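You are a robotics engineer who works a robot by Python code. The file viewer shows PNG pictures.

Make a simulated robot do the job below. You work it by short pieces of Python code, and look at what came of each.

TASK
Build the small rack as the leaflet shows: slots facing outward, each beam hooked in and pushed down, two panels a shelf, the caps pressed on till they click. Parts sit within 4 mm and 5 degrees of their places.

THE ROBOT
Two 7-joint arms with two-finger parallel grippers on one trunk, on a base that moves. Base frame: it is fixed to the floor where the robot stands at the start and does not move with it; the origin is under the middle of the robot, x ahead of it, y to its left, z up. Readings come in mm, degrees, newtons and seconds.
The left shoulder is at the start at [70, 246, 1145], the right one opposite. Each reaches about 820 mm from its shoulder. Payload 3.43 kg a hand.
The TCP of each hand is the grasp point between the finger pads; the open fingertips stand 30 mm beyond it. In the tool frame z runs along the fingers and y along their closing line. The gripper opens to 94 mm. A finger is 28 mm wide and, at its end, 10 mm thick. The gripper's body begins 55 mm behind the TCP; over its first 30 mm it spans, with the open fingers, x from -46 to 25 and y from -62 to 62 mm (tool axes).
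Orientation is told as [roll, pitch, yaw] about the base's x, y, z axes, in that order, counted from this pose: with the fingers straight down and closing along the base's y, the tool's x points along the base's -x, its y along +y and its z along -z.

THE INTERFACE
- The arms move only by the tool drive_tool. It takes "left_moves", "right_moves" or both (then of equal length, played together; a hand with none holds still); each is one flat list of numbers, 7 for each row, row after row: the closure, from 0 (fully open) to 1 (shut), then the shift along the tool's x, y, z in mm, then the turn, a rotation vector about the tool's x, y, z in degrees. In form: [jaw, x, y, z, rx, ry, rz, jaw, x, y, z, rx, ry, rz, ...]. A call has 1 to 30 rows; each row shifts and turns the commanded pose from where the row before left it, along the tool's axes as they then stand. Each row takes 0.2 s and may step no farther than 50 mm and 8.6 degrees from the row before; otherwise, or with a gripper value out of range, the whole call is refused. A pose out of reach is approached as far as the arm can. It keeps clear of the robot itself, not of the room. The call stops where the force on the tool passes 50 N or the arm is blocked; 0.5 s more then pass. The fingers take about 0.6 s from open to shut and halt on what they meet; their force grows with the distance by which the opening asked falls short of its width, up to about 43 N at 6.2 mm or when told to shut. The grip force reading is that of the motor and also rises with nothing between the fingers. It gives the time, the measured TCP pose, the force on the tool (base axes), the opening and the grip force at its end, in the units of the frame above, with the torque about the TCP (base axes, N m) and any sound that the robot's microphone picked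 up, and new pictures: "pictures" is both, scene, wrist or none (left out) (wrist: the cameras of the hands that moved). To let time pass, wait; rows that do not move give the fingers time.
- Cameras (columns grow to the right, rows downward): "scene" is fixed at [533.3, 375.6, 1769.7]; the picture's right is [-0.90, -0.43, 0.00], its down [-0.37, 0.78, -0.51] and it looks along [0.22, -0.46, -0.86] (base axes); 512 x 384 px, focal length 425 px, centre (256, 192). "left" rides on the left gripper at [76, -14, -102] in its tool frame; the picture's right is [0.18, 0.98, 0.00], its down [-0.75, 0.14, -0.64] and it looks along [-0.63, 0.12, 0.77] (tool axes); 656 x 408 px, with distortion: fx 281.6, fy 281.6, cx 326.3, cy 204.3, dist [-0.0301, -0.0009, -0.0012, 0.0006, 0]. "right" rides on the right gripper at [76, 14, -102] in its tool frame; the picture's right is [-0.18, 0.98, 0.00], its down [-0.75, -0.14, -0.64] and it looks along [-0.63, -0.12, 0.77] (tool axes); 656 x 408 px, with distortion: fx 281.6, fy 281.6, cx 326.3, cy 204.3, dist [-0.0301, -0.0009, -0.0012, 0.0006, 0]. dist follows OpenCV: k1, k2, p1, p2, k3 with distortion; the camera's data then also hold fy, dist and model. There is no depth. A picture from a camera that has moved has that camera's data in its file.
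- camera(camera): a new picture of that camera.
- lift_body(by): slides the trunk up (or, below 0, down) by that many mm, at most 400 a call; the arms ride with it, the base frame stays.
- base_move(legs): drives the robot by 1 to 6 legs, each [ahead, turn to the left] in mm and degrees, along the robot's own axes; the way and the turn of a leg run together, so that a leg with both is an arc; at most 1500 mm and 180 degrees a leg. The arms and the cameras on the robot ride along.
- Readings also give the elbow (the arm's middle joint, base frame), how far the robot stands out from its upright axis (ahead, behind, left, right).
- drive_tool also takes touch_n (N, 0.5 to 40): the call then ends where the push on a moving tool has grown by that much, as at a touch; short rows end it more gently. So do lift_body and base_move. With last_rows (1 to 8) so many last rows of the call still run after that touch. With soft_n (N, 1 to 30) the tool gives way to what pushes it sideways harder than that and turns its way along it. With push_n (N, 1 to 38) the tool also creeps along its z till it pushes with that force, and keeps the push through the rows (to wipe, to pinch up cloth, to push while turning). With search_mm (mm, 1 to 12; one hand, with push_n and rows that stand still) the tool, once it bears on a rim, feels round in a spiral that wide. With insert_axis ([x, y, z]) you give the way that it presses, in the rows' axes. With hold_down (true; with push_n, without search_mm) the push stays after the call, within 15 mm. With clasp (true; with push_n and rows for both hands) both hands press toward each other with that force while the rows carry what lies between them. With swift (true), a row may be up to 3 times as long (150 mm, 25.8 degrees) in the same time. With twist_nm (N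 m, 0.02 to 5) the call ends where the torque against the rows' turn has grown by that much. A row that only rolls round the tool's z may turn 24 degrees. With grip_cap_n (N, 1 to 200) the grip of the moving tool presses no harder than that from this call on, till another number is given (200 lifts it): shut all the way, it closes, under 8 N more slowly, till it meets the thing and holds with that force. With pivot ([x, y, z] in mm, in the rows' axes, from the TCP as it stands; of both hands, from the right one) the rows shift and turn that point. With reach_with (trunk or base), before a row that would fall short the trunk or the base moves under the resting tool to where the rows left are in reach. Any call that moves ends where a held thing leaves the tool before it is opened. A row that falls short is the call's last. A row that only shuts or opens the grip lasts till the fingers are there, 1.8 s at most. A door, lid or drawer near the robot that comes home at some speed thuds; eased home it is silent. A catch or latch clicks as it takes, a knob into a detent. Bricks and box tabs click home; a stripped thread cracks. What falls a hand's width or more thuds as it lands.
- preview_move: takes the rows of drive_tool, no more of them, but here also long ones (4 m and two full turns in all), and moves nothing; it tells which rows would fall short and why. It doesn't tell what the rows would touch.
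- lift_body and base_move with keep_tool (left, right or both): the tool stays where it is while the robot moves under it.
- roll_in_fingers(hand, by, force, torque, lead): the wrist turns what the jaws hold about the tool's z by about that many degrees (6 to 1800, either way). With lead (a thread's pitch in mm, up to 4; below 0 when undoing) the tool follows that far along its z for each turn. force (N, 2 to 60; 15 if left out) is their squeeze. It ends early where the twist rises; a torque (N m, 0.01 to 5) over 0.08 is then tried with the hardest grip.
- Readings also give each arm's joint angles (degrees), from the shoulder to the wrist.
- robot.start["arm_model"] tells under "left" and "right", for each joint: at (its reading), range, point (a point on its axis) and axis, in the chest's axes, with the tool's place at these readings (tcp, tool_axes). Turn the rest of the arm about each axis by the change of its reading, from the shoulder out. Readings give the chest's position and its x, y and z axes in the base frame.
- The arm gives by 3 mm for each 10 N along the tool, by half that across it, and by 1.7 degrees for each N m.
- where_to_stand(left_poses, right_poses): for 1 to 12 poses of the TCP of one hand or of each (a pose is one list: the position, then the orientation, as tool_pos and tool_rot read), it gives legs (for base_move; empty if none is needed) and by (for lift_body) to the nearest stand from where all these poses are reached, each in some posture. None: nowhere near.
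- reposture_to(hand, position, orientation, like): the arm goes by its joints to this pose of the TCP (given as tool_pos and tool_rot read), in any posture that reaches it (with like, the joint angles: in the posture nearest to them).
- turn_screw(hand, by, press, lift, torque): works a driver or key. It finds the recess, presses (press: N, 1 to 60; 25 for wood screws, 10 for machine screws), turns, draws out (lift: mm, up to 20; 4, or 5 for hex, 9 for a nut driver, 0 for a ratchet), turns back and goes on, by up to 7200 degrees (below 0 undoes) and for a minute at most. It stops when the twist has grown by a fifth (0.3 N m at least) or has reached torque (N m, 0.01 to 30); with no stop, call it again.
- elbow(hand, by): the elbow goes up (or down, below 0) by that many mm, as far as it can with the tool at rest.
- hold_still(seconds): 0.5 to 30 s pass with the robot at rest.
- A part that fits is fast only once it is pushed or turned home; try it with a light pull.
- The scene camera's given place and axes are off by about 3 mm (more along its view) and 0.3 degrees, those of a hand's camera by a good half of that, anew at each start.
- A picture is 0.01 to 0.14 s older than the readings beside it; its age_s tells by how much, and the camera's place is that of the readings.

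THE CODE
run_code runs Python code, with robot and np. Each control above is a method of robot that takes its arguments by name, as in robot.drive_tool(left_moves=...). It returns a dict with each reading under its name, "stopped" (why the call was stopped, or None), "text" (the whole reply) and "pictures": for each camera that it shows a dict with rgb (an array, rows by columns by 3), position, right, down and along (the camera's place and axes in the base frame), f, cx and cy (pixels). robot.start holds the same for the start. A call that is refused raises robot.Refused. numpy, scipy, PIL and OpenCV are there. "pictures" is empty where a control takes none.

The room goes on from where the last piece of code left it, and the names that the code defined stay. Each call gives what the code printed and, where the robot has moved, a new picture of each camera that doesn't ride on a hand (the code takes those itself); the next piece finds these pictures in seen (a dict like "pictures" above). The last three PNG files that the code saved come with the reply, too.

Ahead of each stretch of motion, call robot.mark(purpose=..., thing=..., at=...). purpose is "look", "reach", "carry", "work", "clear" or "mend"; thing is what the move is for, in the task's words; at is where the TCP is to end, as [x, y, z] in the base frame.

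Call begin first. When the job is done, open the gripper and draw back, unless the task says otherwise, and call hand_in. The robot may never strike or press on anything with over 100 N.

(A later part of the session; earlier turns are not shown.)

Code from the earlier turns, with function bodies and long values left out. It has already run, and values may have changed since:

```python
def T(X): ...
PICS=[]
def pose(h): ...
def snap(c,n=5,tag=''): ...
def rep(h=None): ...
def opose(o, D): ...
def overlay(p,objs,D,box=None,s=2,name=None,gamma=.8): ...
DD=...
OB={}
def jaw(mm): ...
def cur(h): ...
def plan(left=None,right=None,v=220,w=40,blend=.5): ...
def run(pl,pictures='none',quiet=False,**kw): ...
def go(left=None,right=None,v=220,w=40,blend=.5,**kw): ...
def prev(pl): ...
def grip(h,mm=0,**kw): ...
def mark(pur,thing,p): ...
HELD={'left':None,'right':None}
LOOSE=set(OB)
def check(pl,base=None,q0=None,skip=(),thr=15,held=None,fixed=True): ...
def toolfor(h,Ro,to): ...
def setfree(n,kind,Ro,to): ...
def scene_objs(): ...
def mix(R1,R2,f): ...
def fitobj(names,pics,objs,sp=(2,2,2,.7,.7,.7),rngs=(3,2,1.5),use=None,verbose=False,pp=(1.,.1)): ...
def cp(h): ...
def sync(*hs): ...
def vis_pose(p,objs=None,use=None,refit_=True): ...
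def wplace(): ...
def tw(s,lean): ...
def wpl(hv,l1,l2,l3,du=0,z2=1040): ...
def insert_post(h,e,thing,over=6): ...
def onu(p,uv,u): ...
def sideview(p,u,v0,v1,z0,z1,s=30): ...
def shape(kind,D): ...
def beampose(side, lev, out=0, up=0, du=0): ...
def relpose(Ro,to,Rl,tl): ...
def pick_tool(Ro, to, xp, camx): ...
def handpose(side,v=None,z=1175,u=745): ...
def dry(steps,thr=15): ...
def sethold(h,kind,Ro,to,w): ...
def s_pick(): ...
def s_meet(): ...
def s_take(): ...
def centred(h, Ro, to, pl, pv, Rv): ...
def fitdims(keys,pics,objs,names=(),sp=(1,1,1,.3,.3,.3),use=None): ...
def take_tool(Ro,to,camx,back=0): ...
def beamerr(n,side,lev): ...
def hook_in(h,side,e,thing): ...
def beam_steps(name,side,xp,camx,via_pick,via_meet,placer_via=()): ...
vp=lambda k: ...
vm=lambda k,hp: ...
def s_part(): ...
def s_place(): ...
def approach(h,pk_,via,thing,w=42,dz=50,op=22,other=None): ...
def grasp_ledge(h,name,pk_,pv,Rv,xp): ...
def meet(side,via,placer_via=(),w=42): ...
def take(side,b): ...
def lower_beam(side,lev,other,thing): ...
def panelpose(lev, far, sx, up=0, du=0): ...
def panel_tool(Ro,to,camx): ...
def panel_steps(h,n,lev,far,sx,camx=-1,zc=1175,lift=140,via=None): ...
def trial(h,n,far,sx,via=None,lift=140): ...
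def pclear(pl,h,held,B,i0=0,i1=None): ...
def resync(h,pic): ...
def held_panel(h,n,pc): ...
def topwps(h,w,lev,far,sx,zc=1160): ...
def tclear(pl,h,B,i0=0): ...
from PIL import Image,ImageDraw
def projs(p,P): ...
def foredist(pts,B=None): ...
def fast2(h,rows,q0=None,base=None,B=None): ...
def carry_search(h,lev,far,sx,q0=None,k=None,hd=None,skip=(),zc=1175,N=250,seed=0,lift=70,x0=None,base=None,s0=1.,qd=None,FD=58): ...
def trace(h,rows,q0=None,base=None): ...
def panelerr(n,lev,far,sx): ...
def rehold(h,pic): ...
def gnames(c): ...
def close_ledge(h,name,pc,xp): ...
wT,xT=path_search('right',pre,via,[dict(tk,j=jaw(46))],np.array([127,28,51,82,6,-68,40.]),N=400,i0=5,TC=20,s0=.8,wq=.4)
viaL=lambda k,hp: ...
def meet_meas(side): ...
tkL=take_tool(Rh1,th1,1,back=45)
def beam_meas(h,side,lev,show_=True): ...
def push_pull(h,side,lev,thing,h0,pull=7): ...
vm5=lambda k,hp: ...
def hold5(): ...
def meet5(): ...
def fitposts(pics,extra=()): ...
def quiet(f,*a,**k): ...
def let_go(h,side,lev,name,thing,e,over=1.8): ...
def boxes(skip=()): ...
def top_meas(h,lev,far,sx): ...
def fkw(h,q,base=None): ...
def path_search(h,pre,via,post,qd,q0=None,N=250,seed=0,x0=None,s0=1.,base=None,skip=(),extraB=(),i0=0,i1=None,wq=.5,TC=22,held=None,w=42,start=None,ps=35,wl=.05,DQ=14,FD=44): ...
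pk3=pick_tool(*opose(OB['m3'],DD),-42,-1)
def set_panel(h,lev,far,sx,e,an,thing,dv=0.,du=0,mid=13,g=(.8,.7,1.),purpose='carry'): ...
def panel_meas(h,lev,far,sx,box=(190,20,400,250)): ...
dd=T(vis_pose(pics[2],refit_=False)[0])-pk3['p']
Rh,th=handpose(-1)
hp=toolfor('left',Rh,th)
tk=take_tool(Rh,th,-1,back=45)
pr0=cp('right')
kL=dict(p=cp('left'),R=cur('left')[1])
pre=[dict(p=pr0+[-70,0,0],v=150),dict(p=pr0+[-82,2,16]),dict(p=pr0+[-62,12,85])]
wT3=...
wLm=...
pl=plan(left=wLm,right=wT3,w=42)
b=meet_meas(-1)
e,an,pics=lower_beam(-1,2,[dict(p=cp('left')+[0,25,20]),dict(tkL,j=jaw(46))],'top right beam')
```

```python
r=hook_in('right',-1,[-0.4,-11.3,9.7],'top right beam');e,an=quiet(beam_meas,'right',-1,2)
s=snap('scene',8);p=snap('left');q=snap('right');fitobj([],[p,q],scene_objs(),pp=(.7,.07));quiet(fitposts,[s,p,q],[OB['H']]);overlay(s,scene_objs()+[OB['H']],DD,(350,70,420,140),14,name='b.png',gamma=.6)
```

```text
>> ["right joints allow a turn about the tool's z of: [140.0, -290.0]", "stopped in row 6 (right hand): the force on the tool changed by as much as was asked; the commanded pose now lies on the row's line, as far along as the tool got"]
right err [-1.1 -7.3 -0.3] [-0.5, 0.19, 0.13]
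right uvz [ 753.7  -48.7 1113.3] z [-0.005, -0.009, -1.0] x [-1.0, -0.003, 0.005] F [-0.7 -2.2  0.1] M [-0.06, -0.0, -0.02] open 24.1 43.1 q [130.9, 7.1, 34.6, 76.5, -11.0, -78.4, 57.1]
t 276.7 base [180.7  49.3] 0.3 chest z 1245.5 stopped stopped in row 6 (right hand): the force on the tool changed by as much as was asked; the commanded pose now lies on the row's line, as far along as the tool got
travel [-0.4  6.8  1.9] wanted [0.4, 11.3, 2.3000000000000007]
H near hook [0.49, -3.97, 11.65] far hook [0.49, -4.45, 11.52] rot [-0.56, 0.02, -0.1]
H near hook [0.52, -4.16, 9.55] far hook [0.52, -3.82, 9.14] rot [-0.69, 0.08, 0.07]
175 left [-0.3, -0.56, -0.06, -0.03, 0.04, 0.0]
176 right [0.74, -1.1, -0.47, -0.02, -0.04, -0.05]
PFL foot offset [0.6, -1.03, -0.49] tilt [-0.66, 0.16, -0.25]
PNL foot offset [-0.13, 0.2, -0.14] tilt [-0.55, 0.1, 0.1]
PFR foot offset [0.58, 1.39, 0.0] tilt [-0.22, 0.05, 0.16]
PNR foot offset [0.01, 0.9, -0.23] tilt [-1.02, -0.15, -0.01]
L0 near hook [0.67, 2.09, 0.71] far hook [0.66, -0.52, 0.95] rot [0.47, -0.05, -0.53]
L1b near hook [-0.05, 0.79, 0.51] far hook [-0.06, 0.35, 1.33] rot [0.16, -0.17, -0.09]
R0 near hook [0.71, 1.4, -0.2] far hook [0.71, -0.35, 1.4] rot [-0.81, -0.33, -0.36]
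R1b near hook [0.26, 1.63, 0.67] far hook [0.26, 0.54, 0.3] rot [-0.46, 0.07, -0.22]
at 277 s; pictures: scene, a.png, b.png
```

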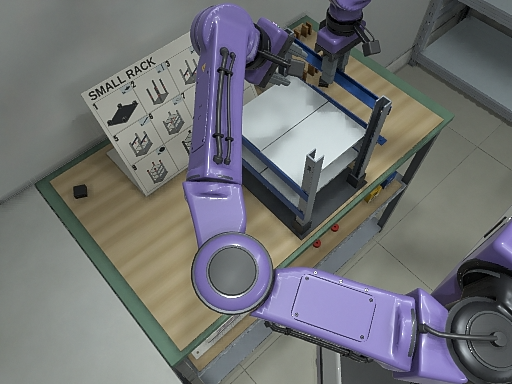

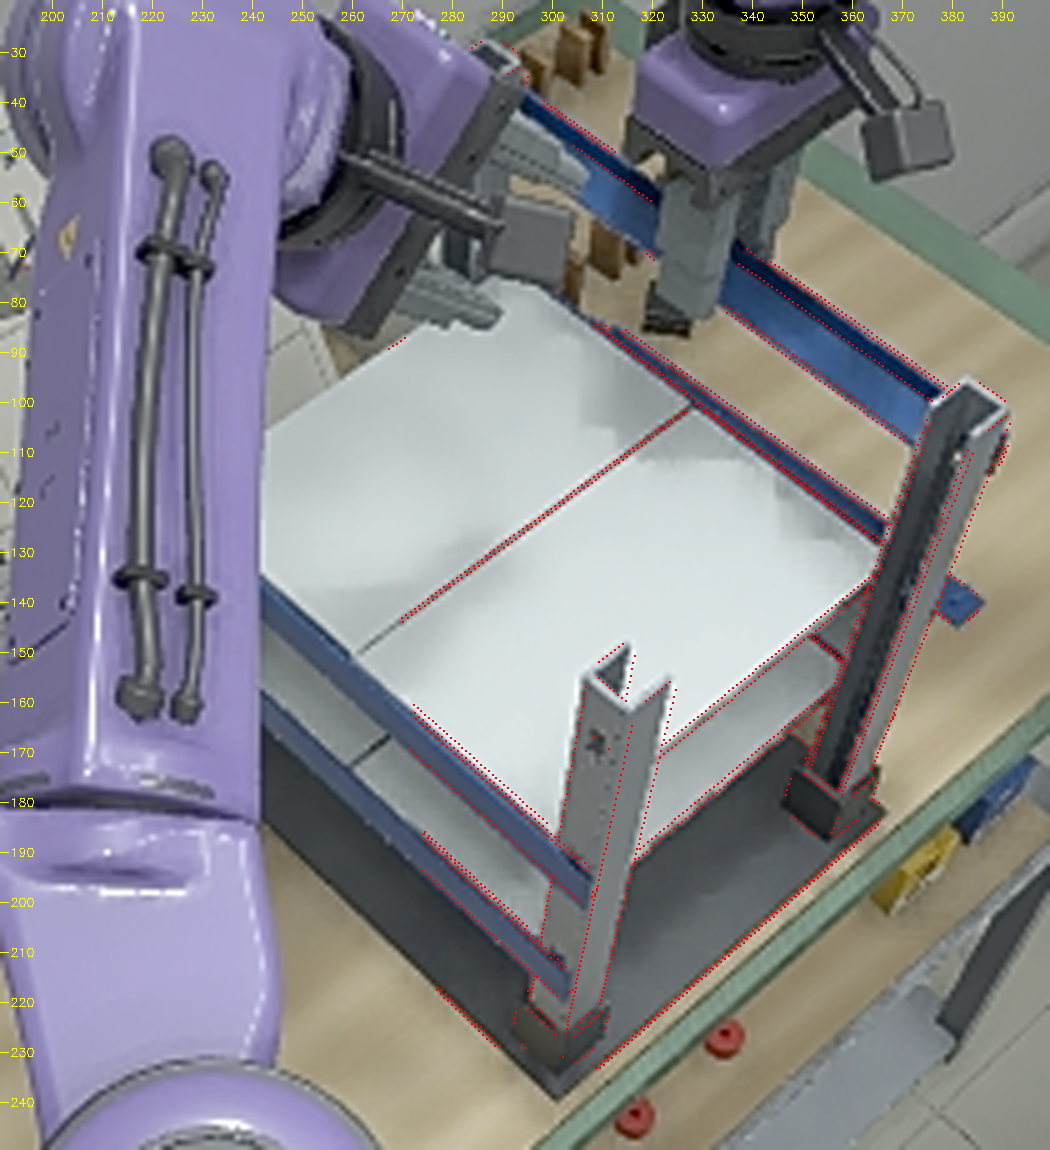

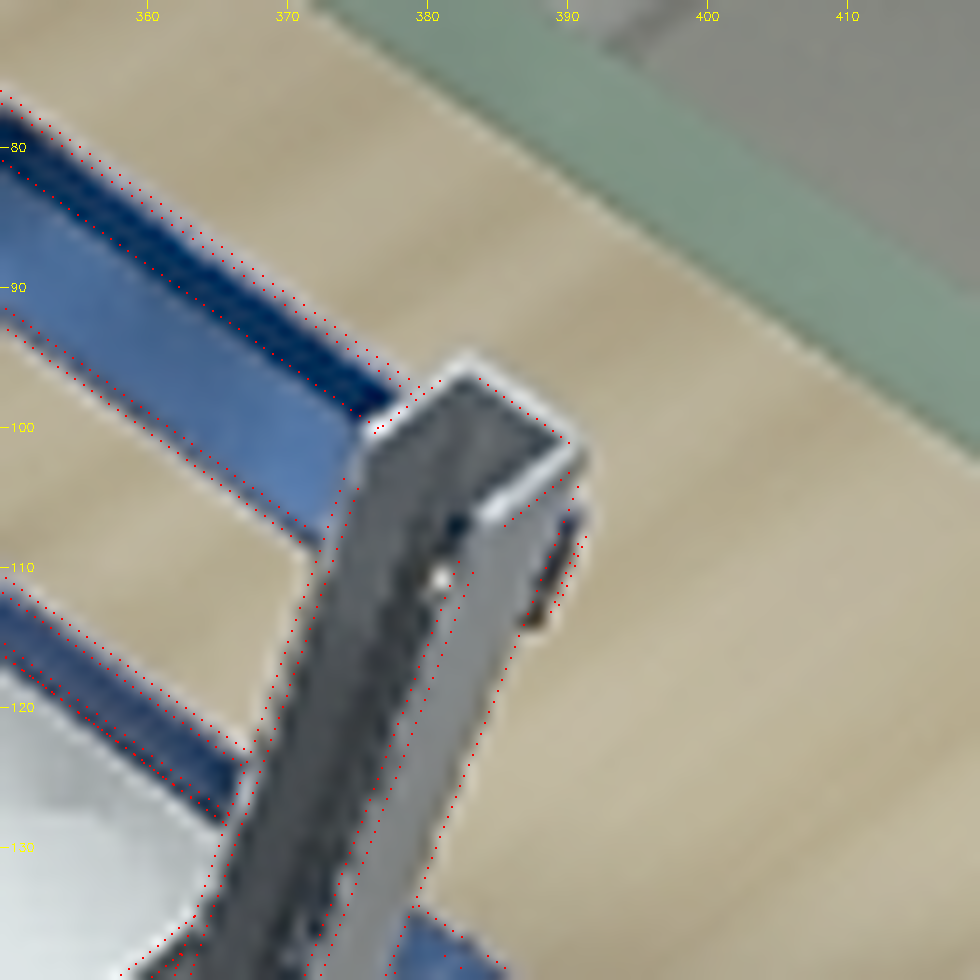

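```python
print(type(PICS),len(PICS));PID={p_['id']:p_ for p_ in (PICS.values() if isinstance(PICS,dict) else PICS)}
objs=scene_objs()+[OB['H']]
overlay(q,objs,DD,name='a.png',gamma=.7);overlay(p,objs,DD,(260,120,360,220),10,name='b.png',gamma=.6)
o=PID[110];print(o['cam']);im=np.hstack([np.clip(x['rgb'][0:250,220:420],0,255).astype(np.uint8) for x in(o,q)]);Image.fromarray(im).resize((1600,1000),Image.BICUBIC).save('c.png')
```

```text
<class 'list'> 177
right
at 277 s; pictures: a.png, b.png, c.png
```

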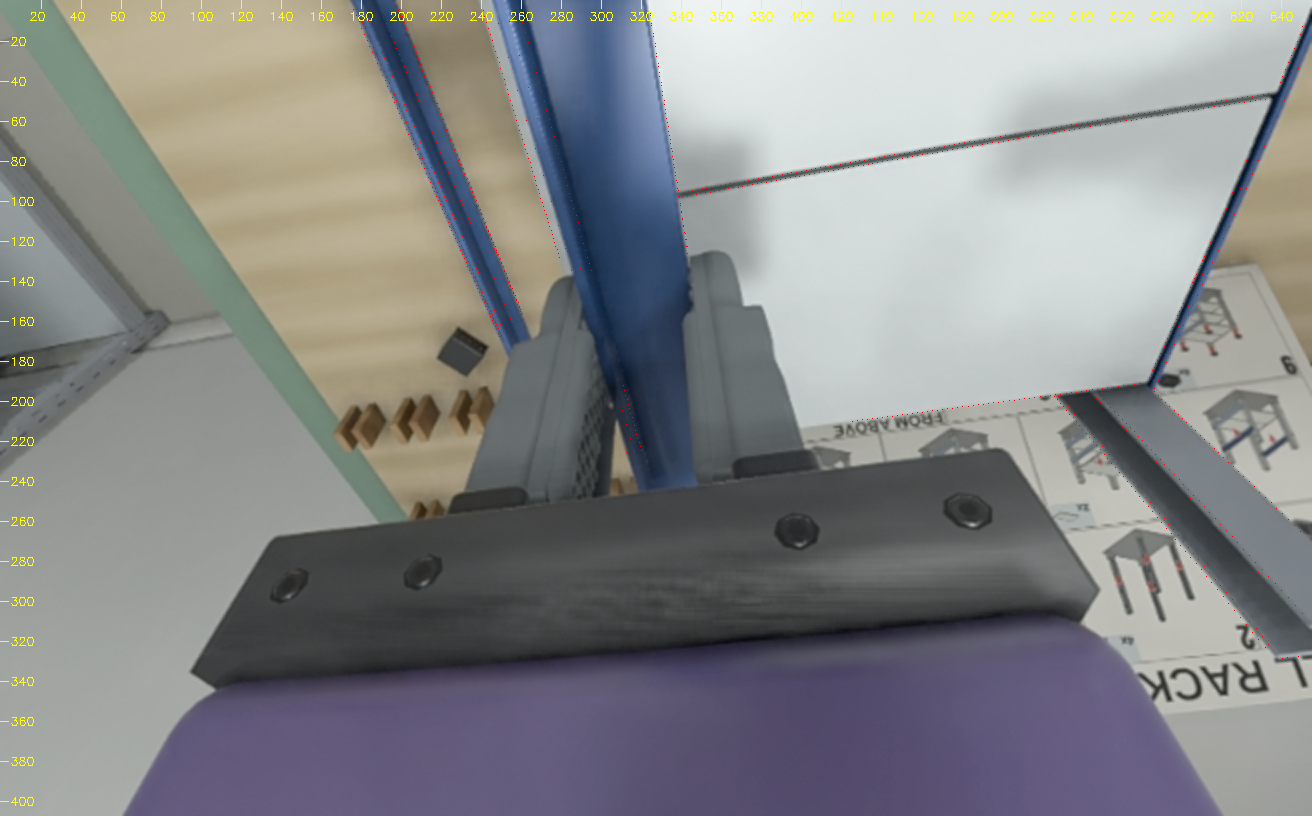

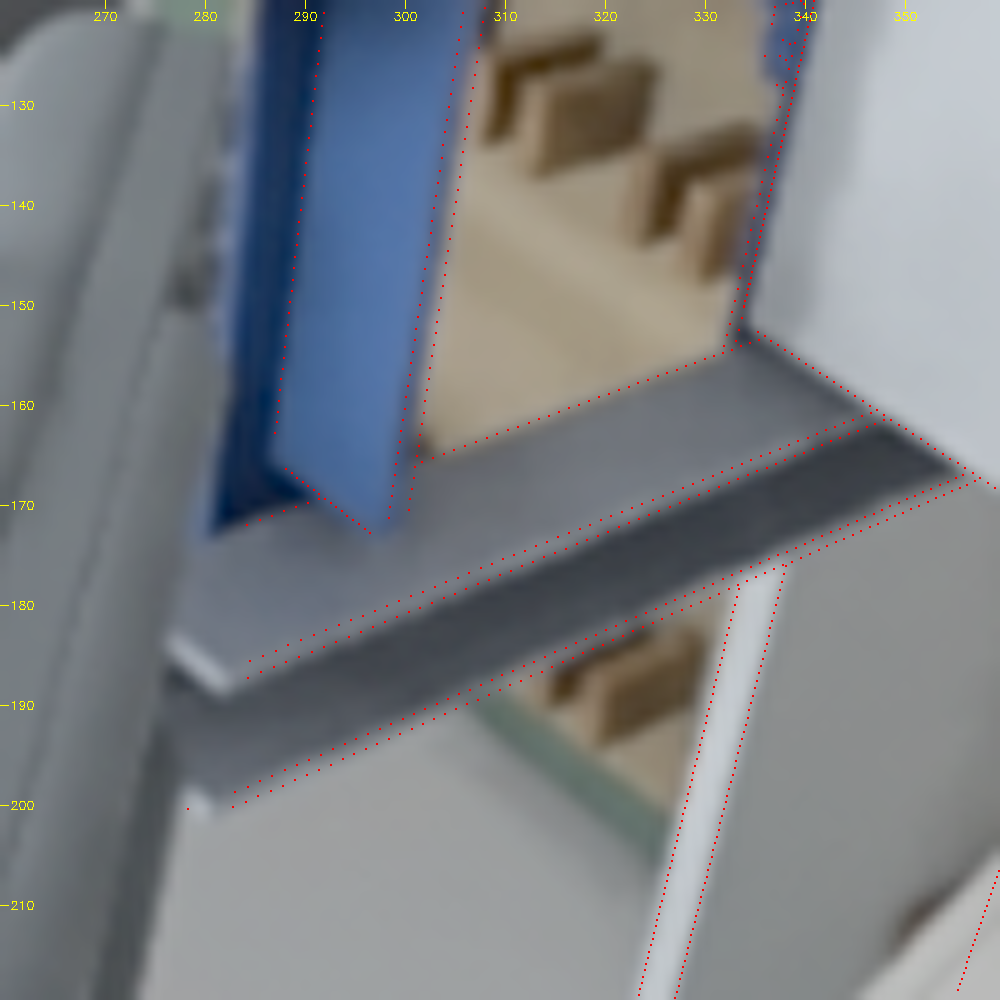

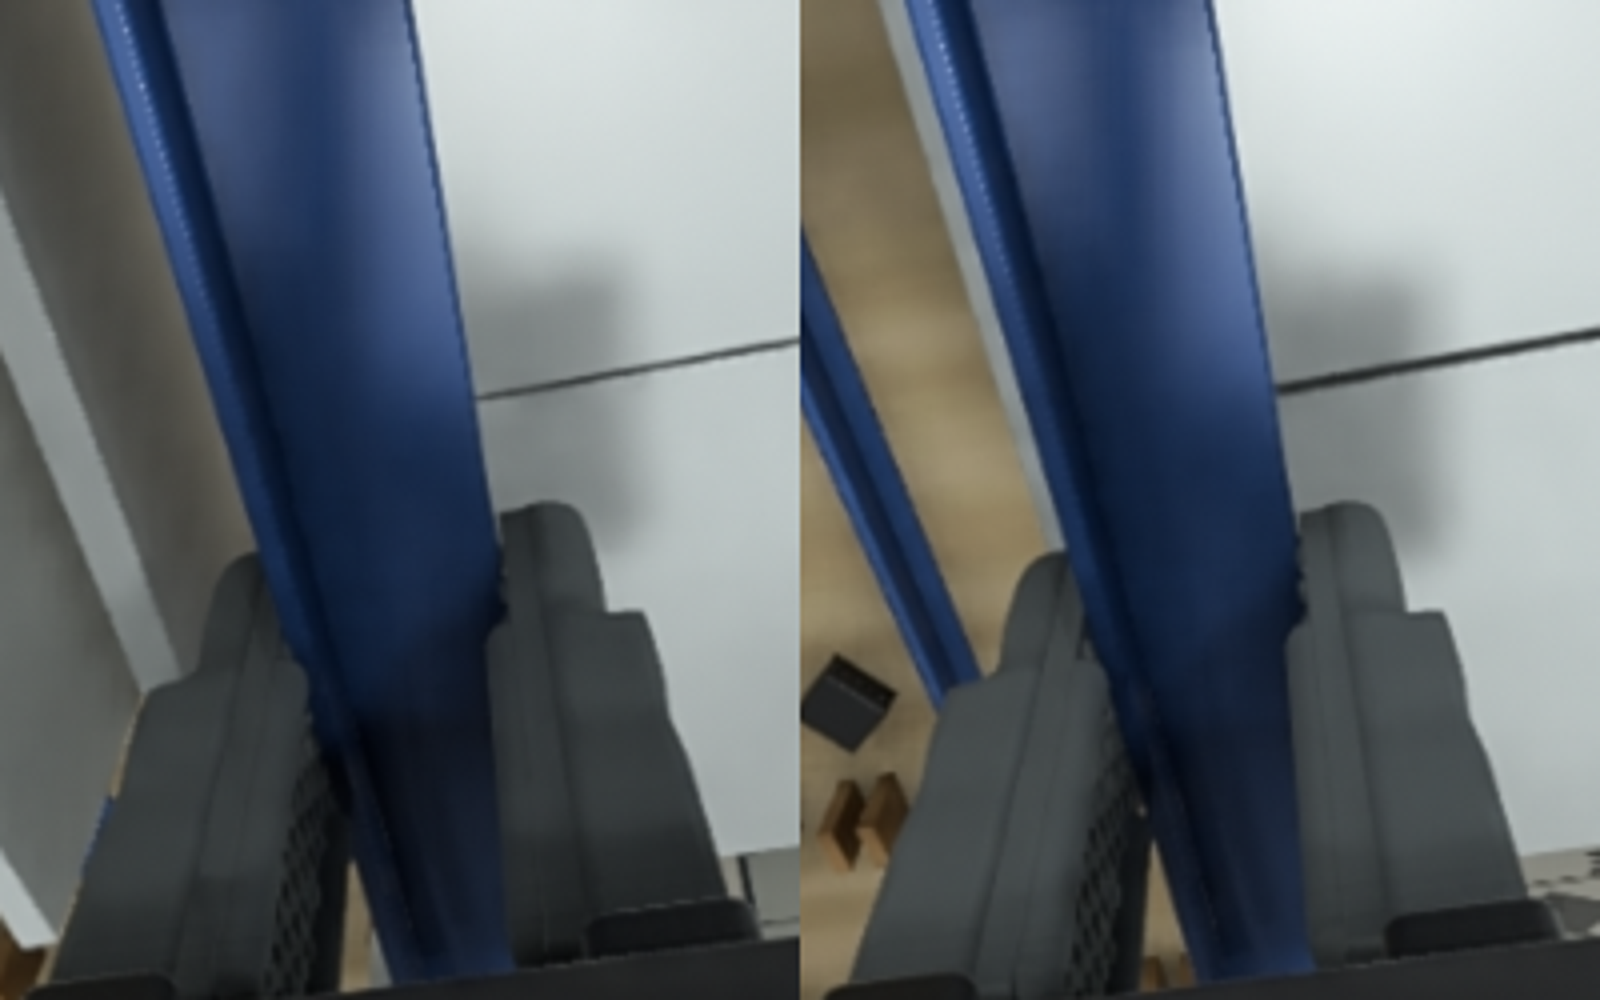

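```python
HELD['right']['t']=HELD['right']['t']+[0,0,2.6]
Rk=cur('right')[1];sync('right');m0=T(pose('right')[0]);pr0=cp('right')
mark('mend','top right beam: raise it and hook in again',pr0+[0,6,3])
go(right=[dict(p=pr0+[-.2,-3,1],R=Rk,t=.2),dict(p=pr0+[-.2,-2.5,3],t=.2),dict(p=pr0+[-.2,8.5,3],v=16)],blend=.01,touch_n=6)
print('travel',T(pose('right')[0])-m0);e,an=quiet(beam_meas,'right',-1,2)
```

```text
>> ["right joints allow a turn about the tool's z of: [140.0, -290.0]"]
right err [ 0.1 -1.4 -1.4] [0.1, -0.1, -0.0]
right uvz [ 753.6  -41.6 1114.9] z [-0.003, -0.007, -1.0] x [-1.0, -0.003, 0.003] F [-0.  -5.1  0.2] M [-0.16, 0.05, 0.02] open 24.1 42.7 q [131.1, 6.1, 34.9, 76.0, -10.3, -78.7, 57.5]
t 278.4 base [180.7  49.3] 0.2 chest z 1244.5 stopped None
travel [-0.1  7.1  1.6]
H near hook [0.47, 2.43, 11.61] far hook [0.47, 1.97, 12.25] rot [-0.43, -0.13, -0.1]
H near hook [1.06, 2.15, 11.38] far hook [1.06, 2.09, 12.05] rot [-0.4, -0.14, -0.01]
at 278 s; pictures: scene, a.png
```

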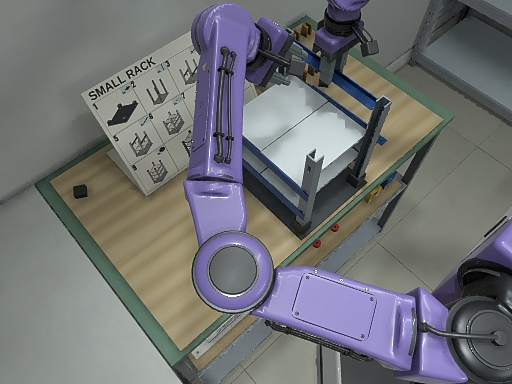

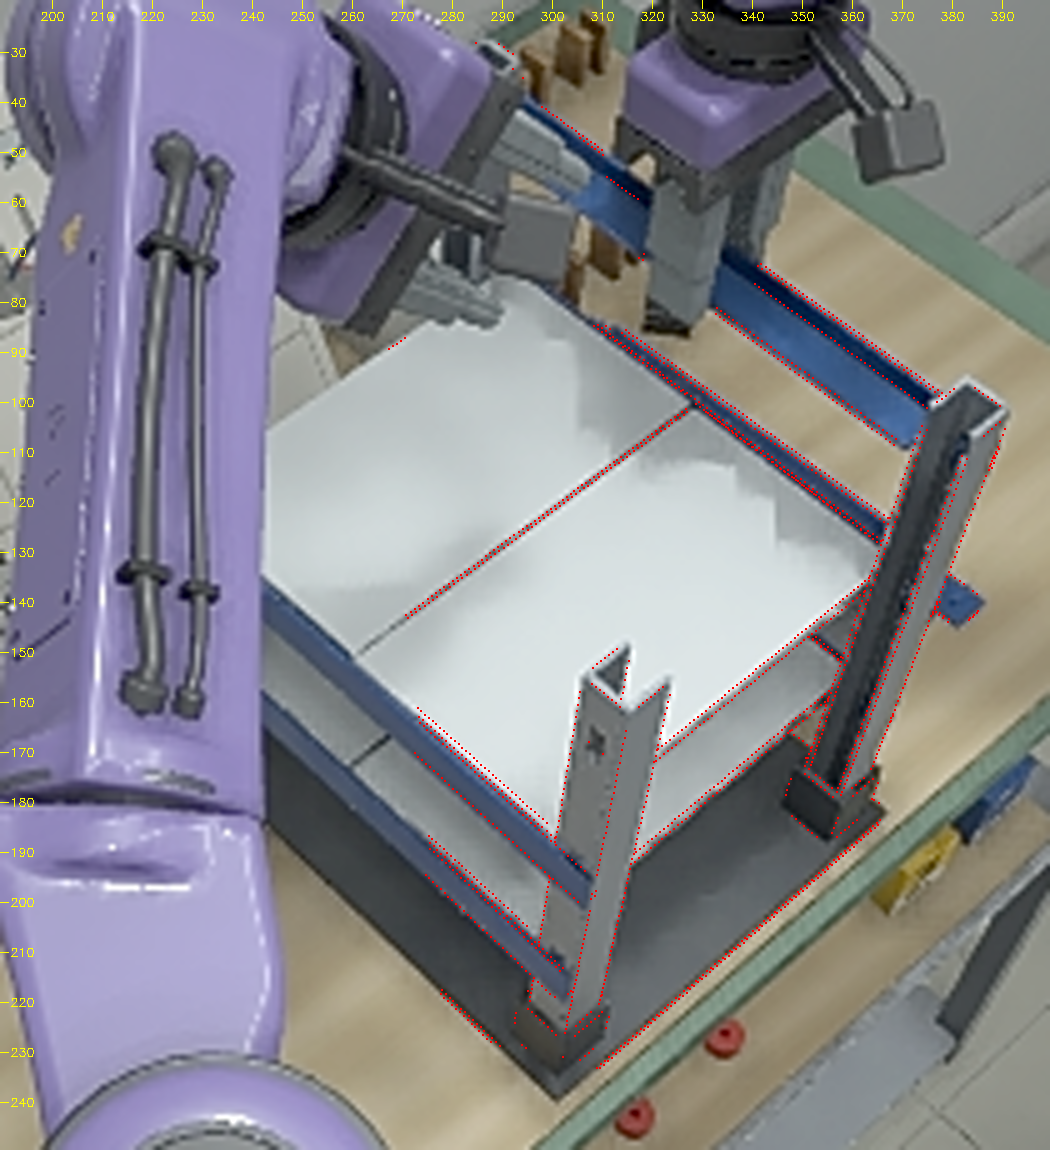

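```python
e=quiet(push_pull,'right',-1,2,'top right beam',12.5,8)
```

```text
>> ["right joints allow a turn about the tool's z of: [140.0, -290.0]"]
pushed [ -0.7  -2.7 -10.2] F [ 1.9 -6.9 21.3] None
H near hook [0.99, 3.07, -0.2] far hook [0.99, 2.43, 1.16] rot [-0.48, -0.28, -0.13]
H near hook [0.97, 2.86, -0.89] far hook [0.97, 2.24, 0.93] rot [-0.63, -0.37, -0.13]
>> ["right joints allow a turn about the tool's z of: [140.0, -290.0]"]
pulled [ 1.2 -4.9  2.9] F [ 0.3  1.1 -1. ]
H near hook [-0.07, -2.0, 3.64] far hook [-0.07, -1.97, 4.61] rot [0.03, -0.2, 0.01]
H near hook [-0.06, -2.61, 2.98] far hook [-0.06, -1.62, 3.04] rot [0.04, -0.01, 0.2]
at 281 s; pictures: scene, a.png
```

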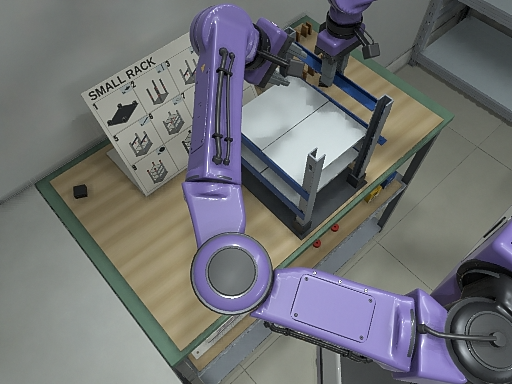

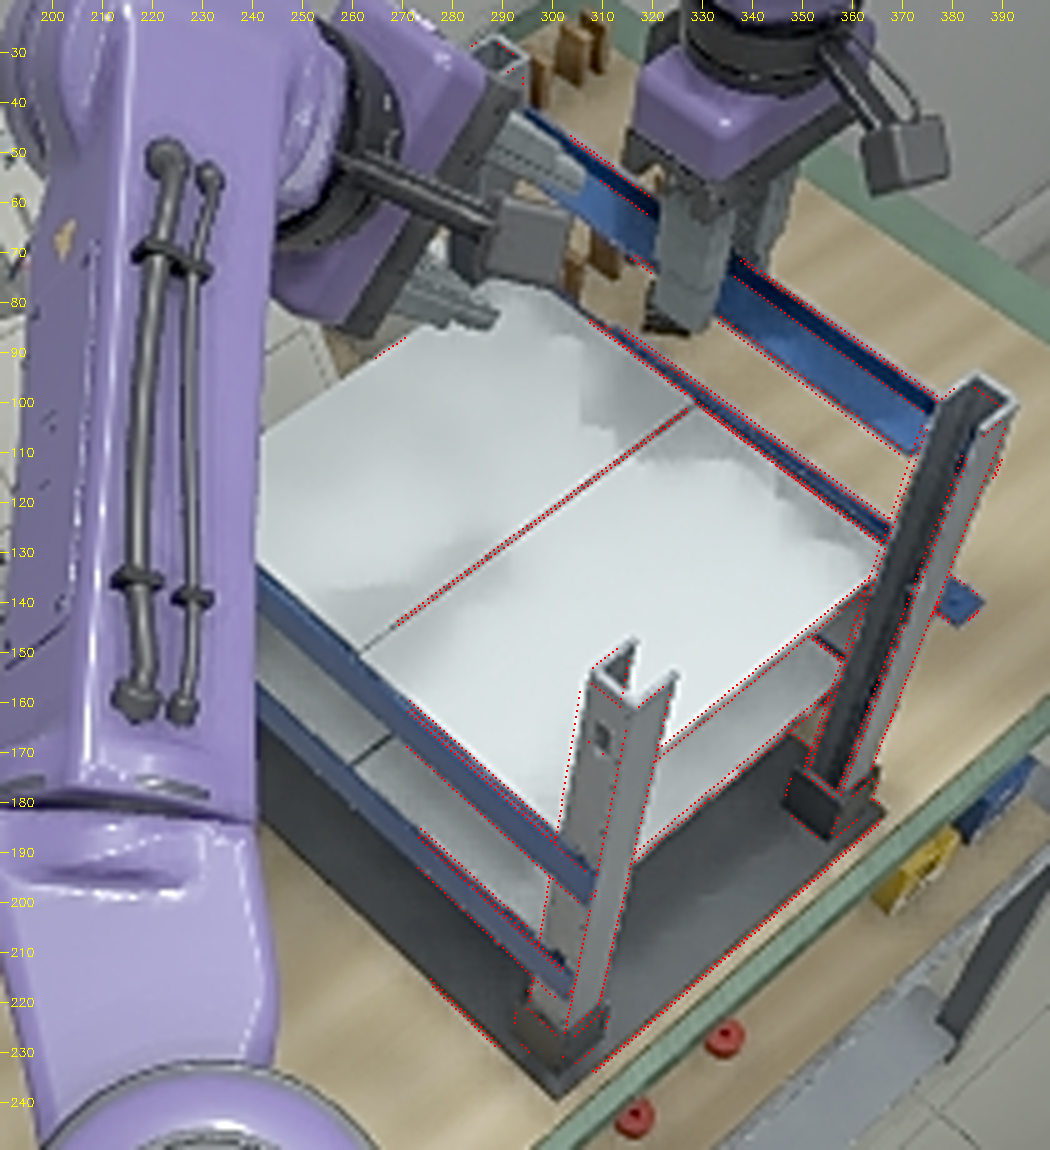

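```python
let_go('right',-1,2,'R2b','top right beam',e+[0,0,1.5],over=1.)
pk4=pick_tool(*opose(OB['m4'],DD),-42,1);pk4b=pick_tool(*opose(OB['m4'],DD),42,1)
for k_ in(pk4,pk4b): print(k_['p'],T(k_['R'][:,0]),toolfor.__name__)
Ro,to=opose(OB['m4'],DD);print(T(Ro[:,0]),T(Ro[:,1]),T(Ro[:,2]));Rh1,th1=handpose(1);print(T(Rh1[:,0]),T(Rh1[:,1]),T(Rh1[:,2]))
```

```text
>> ["right joints allow a turn about the tool's z of: [140.0, -290.0]"]
[0.1 0.1 0. ] 40.4
[ 837.3 -200.   845.3] [-1. -0.  0.] toolfor
[ 753.3 -202.3  845.3] [-1. -0.  0.] toolfor
[-1. -0.  0.] [ 0. -1.  0.] [0. 0. 1.]
[-1. -0.  0.] [-0.  -0.7 -0.7] [ 0.  -0.7  0.7]
at 283 s; pictures: scene
```

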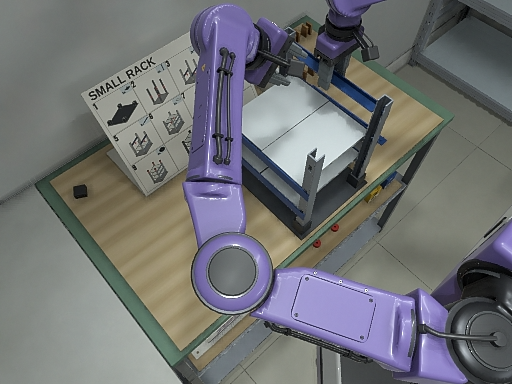

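```python
pr0=cp('right')
vp4=[dict(p=pr0+[0,0,55],v=150),dict(p=(754,-140,1150)),dict(p=(753,-200,1040),j=jaw(22)),dict(pk4b,p=pk4b['p']+[0,0,110])]
pc,pv,Rv=approach('right',pk4b,vp4,'top left beam')
objs=scene_objs();fitobj(['m4'],[pc,snap('scene')],objs,sp=(1,1,1,.4,.4,.4),pp=(.7,.07),rngs=(2,1.5));pv,Rv=vis_pose(pc,refit_=False);overlay(pc,objs,DD,name='a.png')
pk4b=pick_tool(*opose(OB['m4'],DD),42,1);print(T(pv)-pk4b['p'])
s=snap('scene',8);p=snap('left');fitobj([],[p],scene_objs(),pp=(.7,.07));quiet(fitposts,[s,p,pc]);overlay(s,objs,DD,(190,20,400,250),5,name='b.png',gamma=.7)
```

```text
rows 13 ik err 0.0 joint margin {'right': [30, 2, 1]} end q {'right': [110, 21, 24, 77, -32, -51, 37]}
  near: right tip-R2b 5.5@0; right finger-R2b 11.0@0
13 rows: every row is in reach
>> ["right joints allow a turn about the tool's z of: [180.0, -230.0]"]
right err [ 1.6  2.6 -1.3] [0.51, -0.39, -0.02]
right uvz [ 754.9 -199.6  894. ] z [0.007, 0.009, -1.0] x [-1.0, -0.026, -0.007] F [-0.1  0.8 -0.2] M [0.01, 0.05, -0.01] open 22.0 0.1 q [109.3, 21.0, 24.2, 76.8, -31.9, -50.5, 36.5]
t 285.8 base [180.7  49.3] 0.3 chest z 1244.6 stopped None
186 right [0.63, -0.42, -0.04, 0.03, -0.04, -0.05]
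vis [ 2.3  4.6 -2.3] [0.53, -0.5, -0.09]
m4.u 795.37(0.91), m4.v -202.84(0.53), m4.a 181.73(0.26)
186 right [0.4, -0.54, 0.13, 0.02, -0.03, -0.04]
[ 2.1  5.1 47.9]
189 left [0.63, 0.08, -0.73, 0.01, -0.01, 0.04]
PFL foot offset [0.6, -1.17, -0.47] tilt [-0.57, 0.16, -0.24]
PNL foot offset [-0.12, -0.02, -0.07] tilt [-0.25, 0.09, 0.1]
PFR foot offset [0.29, 0.99, -0.08] tilt [0.05, -0.23, 0.14]
PNR foot offset [0.07, 0.43, -0.31] tilt [-0.4, -0.21, 0.0]
L0 near hook [0.68, 1.55, 0.88] far hook [0.67, 0.01, 0.83] rot [0.55, 0.01, -0.32]
L1b near hook [-0.05, 1.19, 0.7] far hook [-0.05, 1.87, 1.22] rot [0.09, -0.11, 0.14]
R0 near hook [0.72, 1.85, -0.42] far hook [0.71, -0.26, 1.53] rot [-0.79, -0.4, -0.43]
R1b near hook [0.26, 3.02, 0.5] far hook [0.26, 1.8, 0.24] rot [-0.53, 0.05, -0.25]
R2b near hook [-0.11, -0.83, 0.91] far hook [-0.11, -0.72, 0.83] rot [0.1, 0.02, 0.02]
at 286 s; pictures: scene, a.png, b.png
```

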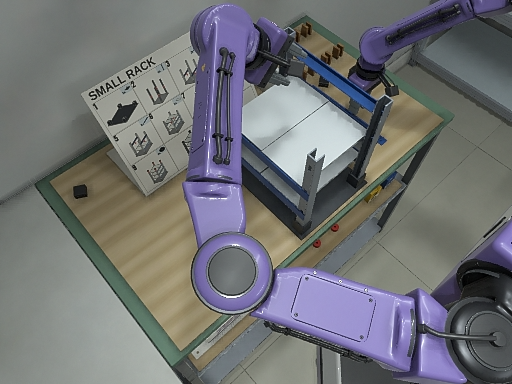

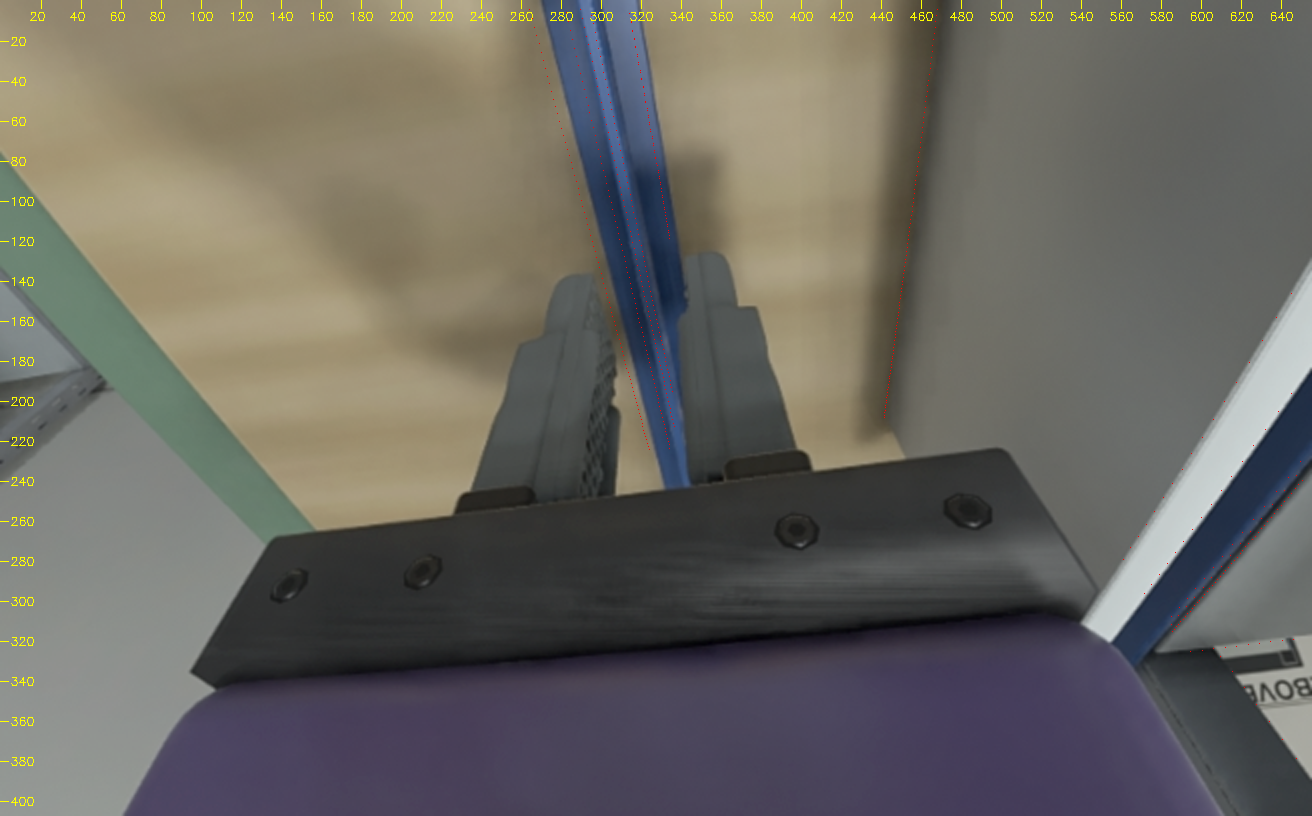

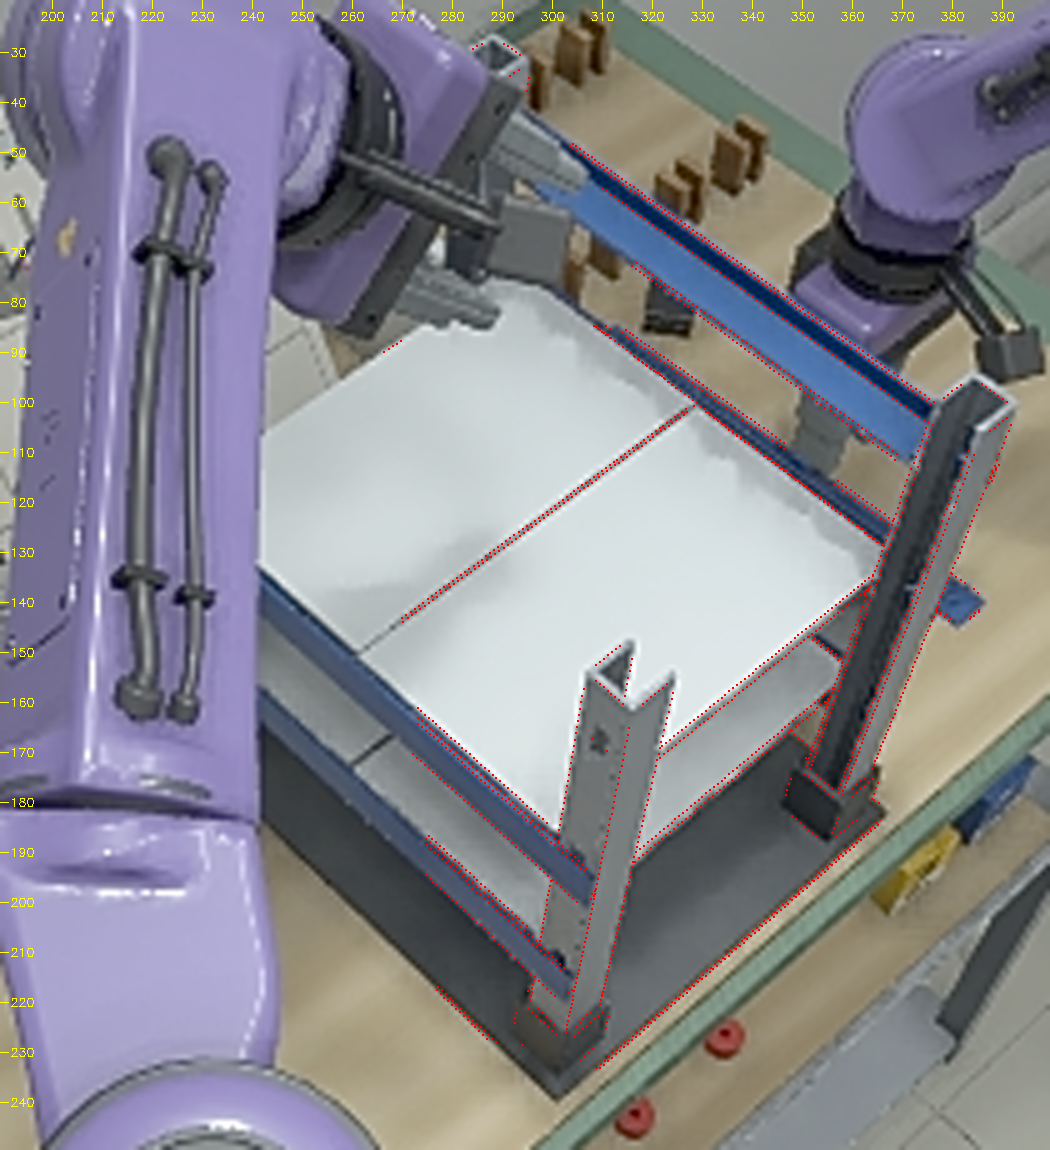

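```python
DD['m4.v']=-202.3;DD['m4.a']=181.5
pc=snap('right');objs=scene_objs();fitobj([],[pc],objs,pp=(2.5,.25),rngs=(7,4,2.5,1.5));pv,Rv=vis_pose(pc,refit_=False);print(T(pv)-cp('right'),T(pose('right')[0])-cp('right'),T(np.array(pc['position'])),T(np.array(PICS[186]['position'])))
overlay(pc,objs,DD,name='a.png')
```

```text
190 right [-0.73, -1.02, 1.49, -0.27, 0.29, -0.02]
[ 1.   2.8 -1. ] [ 1.6  2.6 -1.3] [ 677.6 -186.9  996.4] [ 677.6 -186.9  996.4]
at 286 s; pictures: a.png
```

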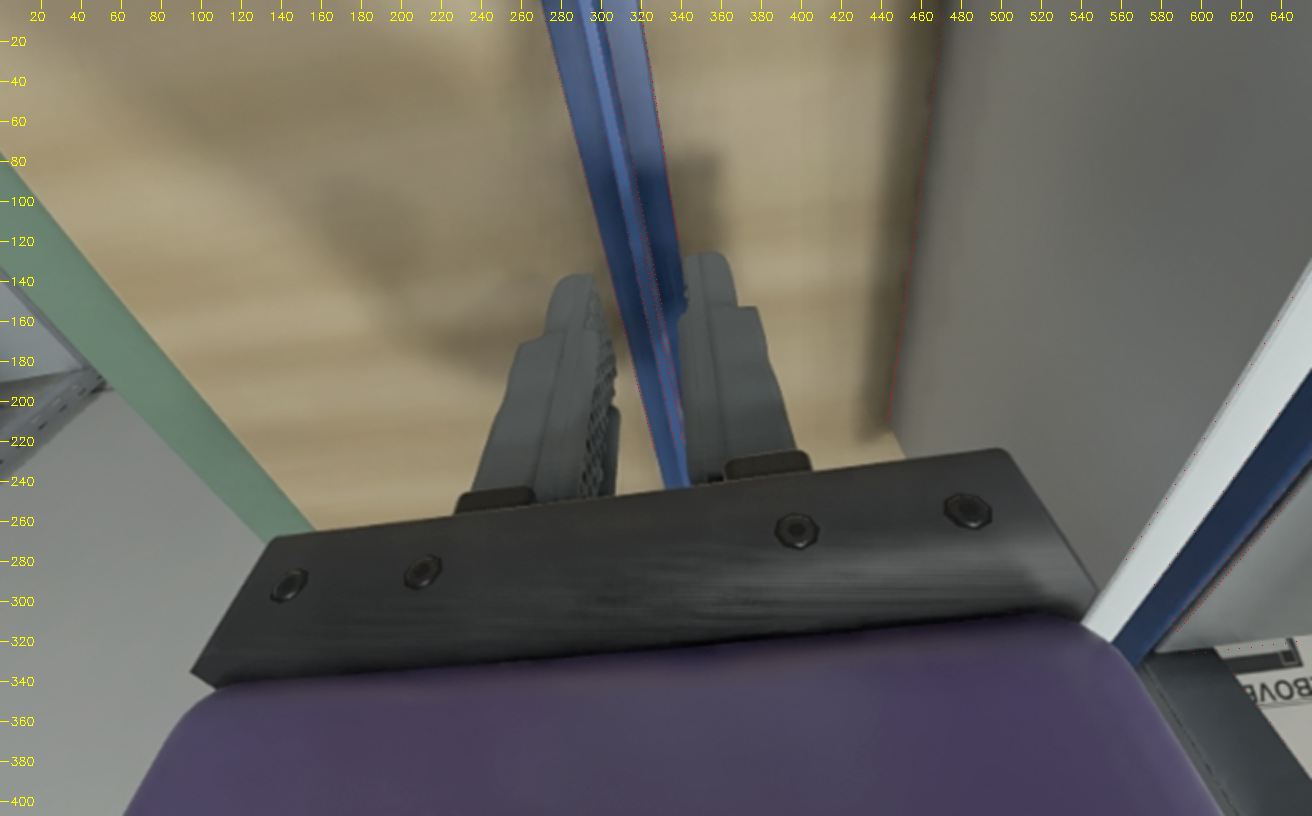

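```python
pk4b=pick_tool(*opose(OB['m4'],DD),42,1)
grasp_ledge('right','m4',pk4b,pv,Rv,42)
hp=toolfor('right',*handpose(1));k=dict(p=cp('right'),R=cur('right')[1]);print(hp['p'])
wM=[dict(p=k['p']+[0,0,60],v=150),dict(p=(745,-205,1060)),dict(p=(715,-150,1225),R=mix(k['R'],hp['R'],.4)),hp]
pl=plan(right=wM,w=42);check(pl,thr=35);r=prev(pl)
```

```text
>> ["right joints allow a turn about the tool's z of: [180.0, -220.0]"]
right err [ 2.4 -0.7  0.4] [0.51, -0.29, 0.2]
right uvz [ 755.8 -203.   845.7] z [0.005, 0.009, -1.0] x [-1.0, -0.03, -0.005] F [-0.3 -0.3  0.1] M [0.02, 0.01, -0.02] open 22.0 0.1 q [101.4, 19.9, 25.3, 71.0, -33.6, -47.5, 34.6]
t 287.2 base [180.7  49.3] 0.3 chest z 1245.9 stopped None
191 right [-0.16, -0.41, 0.33, -0.02, 0.0, -0.0]
at grip [ 0.9  0.  -0.1]
right grip 3.1 42.9 F [0.1 0.2 0.6] stopped None
[ 703.9   57.1 1200.5]
rows 17 ik err 0.0 joint margin {'right': [24, 1, 10]} end q {'right': [132, 26, 50, 93, 3, -53, 39]}
  near: right held-table 6.2@0; right held-c4 7.9@0; right tip-table 11.0@0; right held-blocks 12.4@0; left tip-right_finger 18.8@16; right finger-left_tip 18.8@16; left tip-right_held 23.4@16; right held-left_tip 23.4@16; left tip-right_tip 26.5@16; right tip-left_tip 26.5@16; right finger-table 32.9@0
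17 rows: every row is in reach
at 288 s; pictures: scene
```

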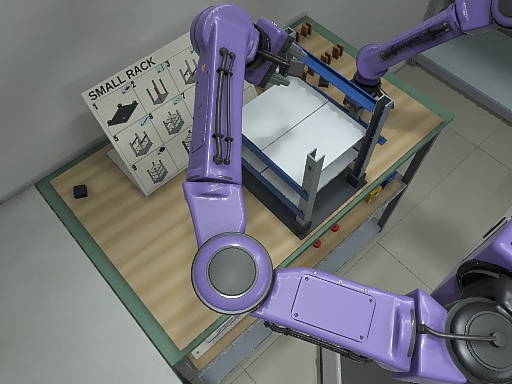

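```python
mark('carry','top left beam: to the other hand',hp['p']);run(pl,quiet=True);rep();b=meet_meas(1)
```

```text
>> ["right joints allow a turn about the tool's z of: [160.0, -270.0]"]
left uvz [ 745.7  118.4 1229.1] z [-0.005, -0.707, -0.707] x [-1.0, 0.002, 0.005] F [ 0.7 -0.  -0.2] M [-0.03, 0.02, 0.0] open 46.0 0.0 q [97.2, 38.5, 99.1, 81.6, -28.6, -86.4, 68.1]
right uvz [ 704.    57.5 1200. ] z [-0.0, 0.707, -0.707] x [-1.0, -0.003, -0.003] F [-0.3 -0.5 -1.5] M [-0.01, 0.07, 0.04] open 3.1 43.0 q [131.8, 26.3, 50.2, 92.6, 3.3, -53.1, 39.2]
t 291.7 base [180.7  49.3] 0.3 chest z 1246.4 stopped None
192 right [-0.61, -0.32, 0.14, -0.06, 0.05, -0.0]
193 left [0.11, 0.73, -1.13, 0.09, 0.02, 0.05]
H.u 744.80(0.58), H.v 81.52(0.31), H.z 1174.68(0.36), H.ru 0.11(0.22), H.rv -0.01(0.18), H.rz 0.02(0.16)
192 right [-0.76, -0.65, 0.43, -0.04, 0.03, 0.0]
193 left [0.1, 0.77, -1.1, 0.08, 0.02, 0.04]
shift [-0.  -0.2 -0.1]
at 292 s; pictures: scene, a.png
```

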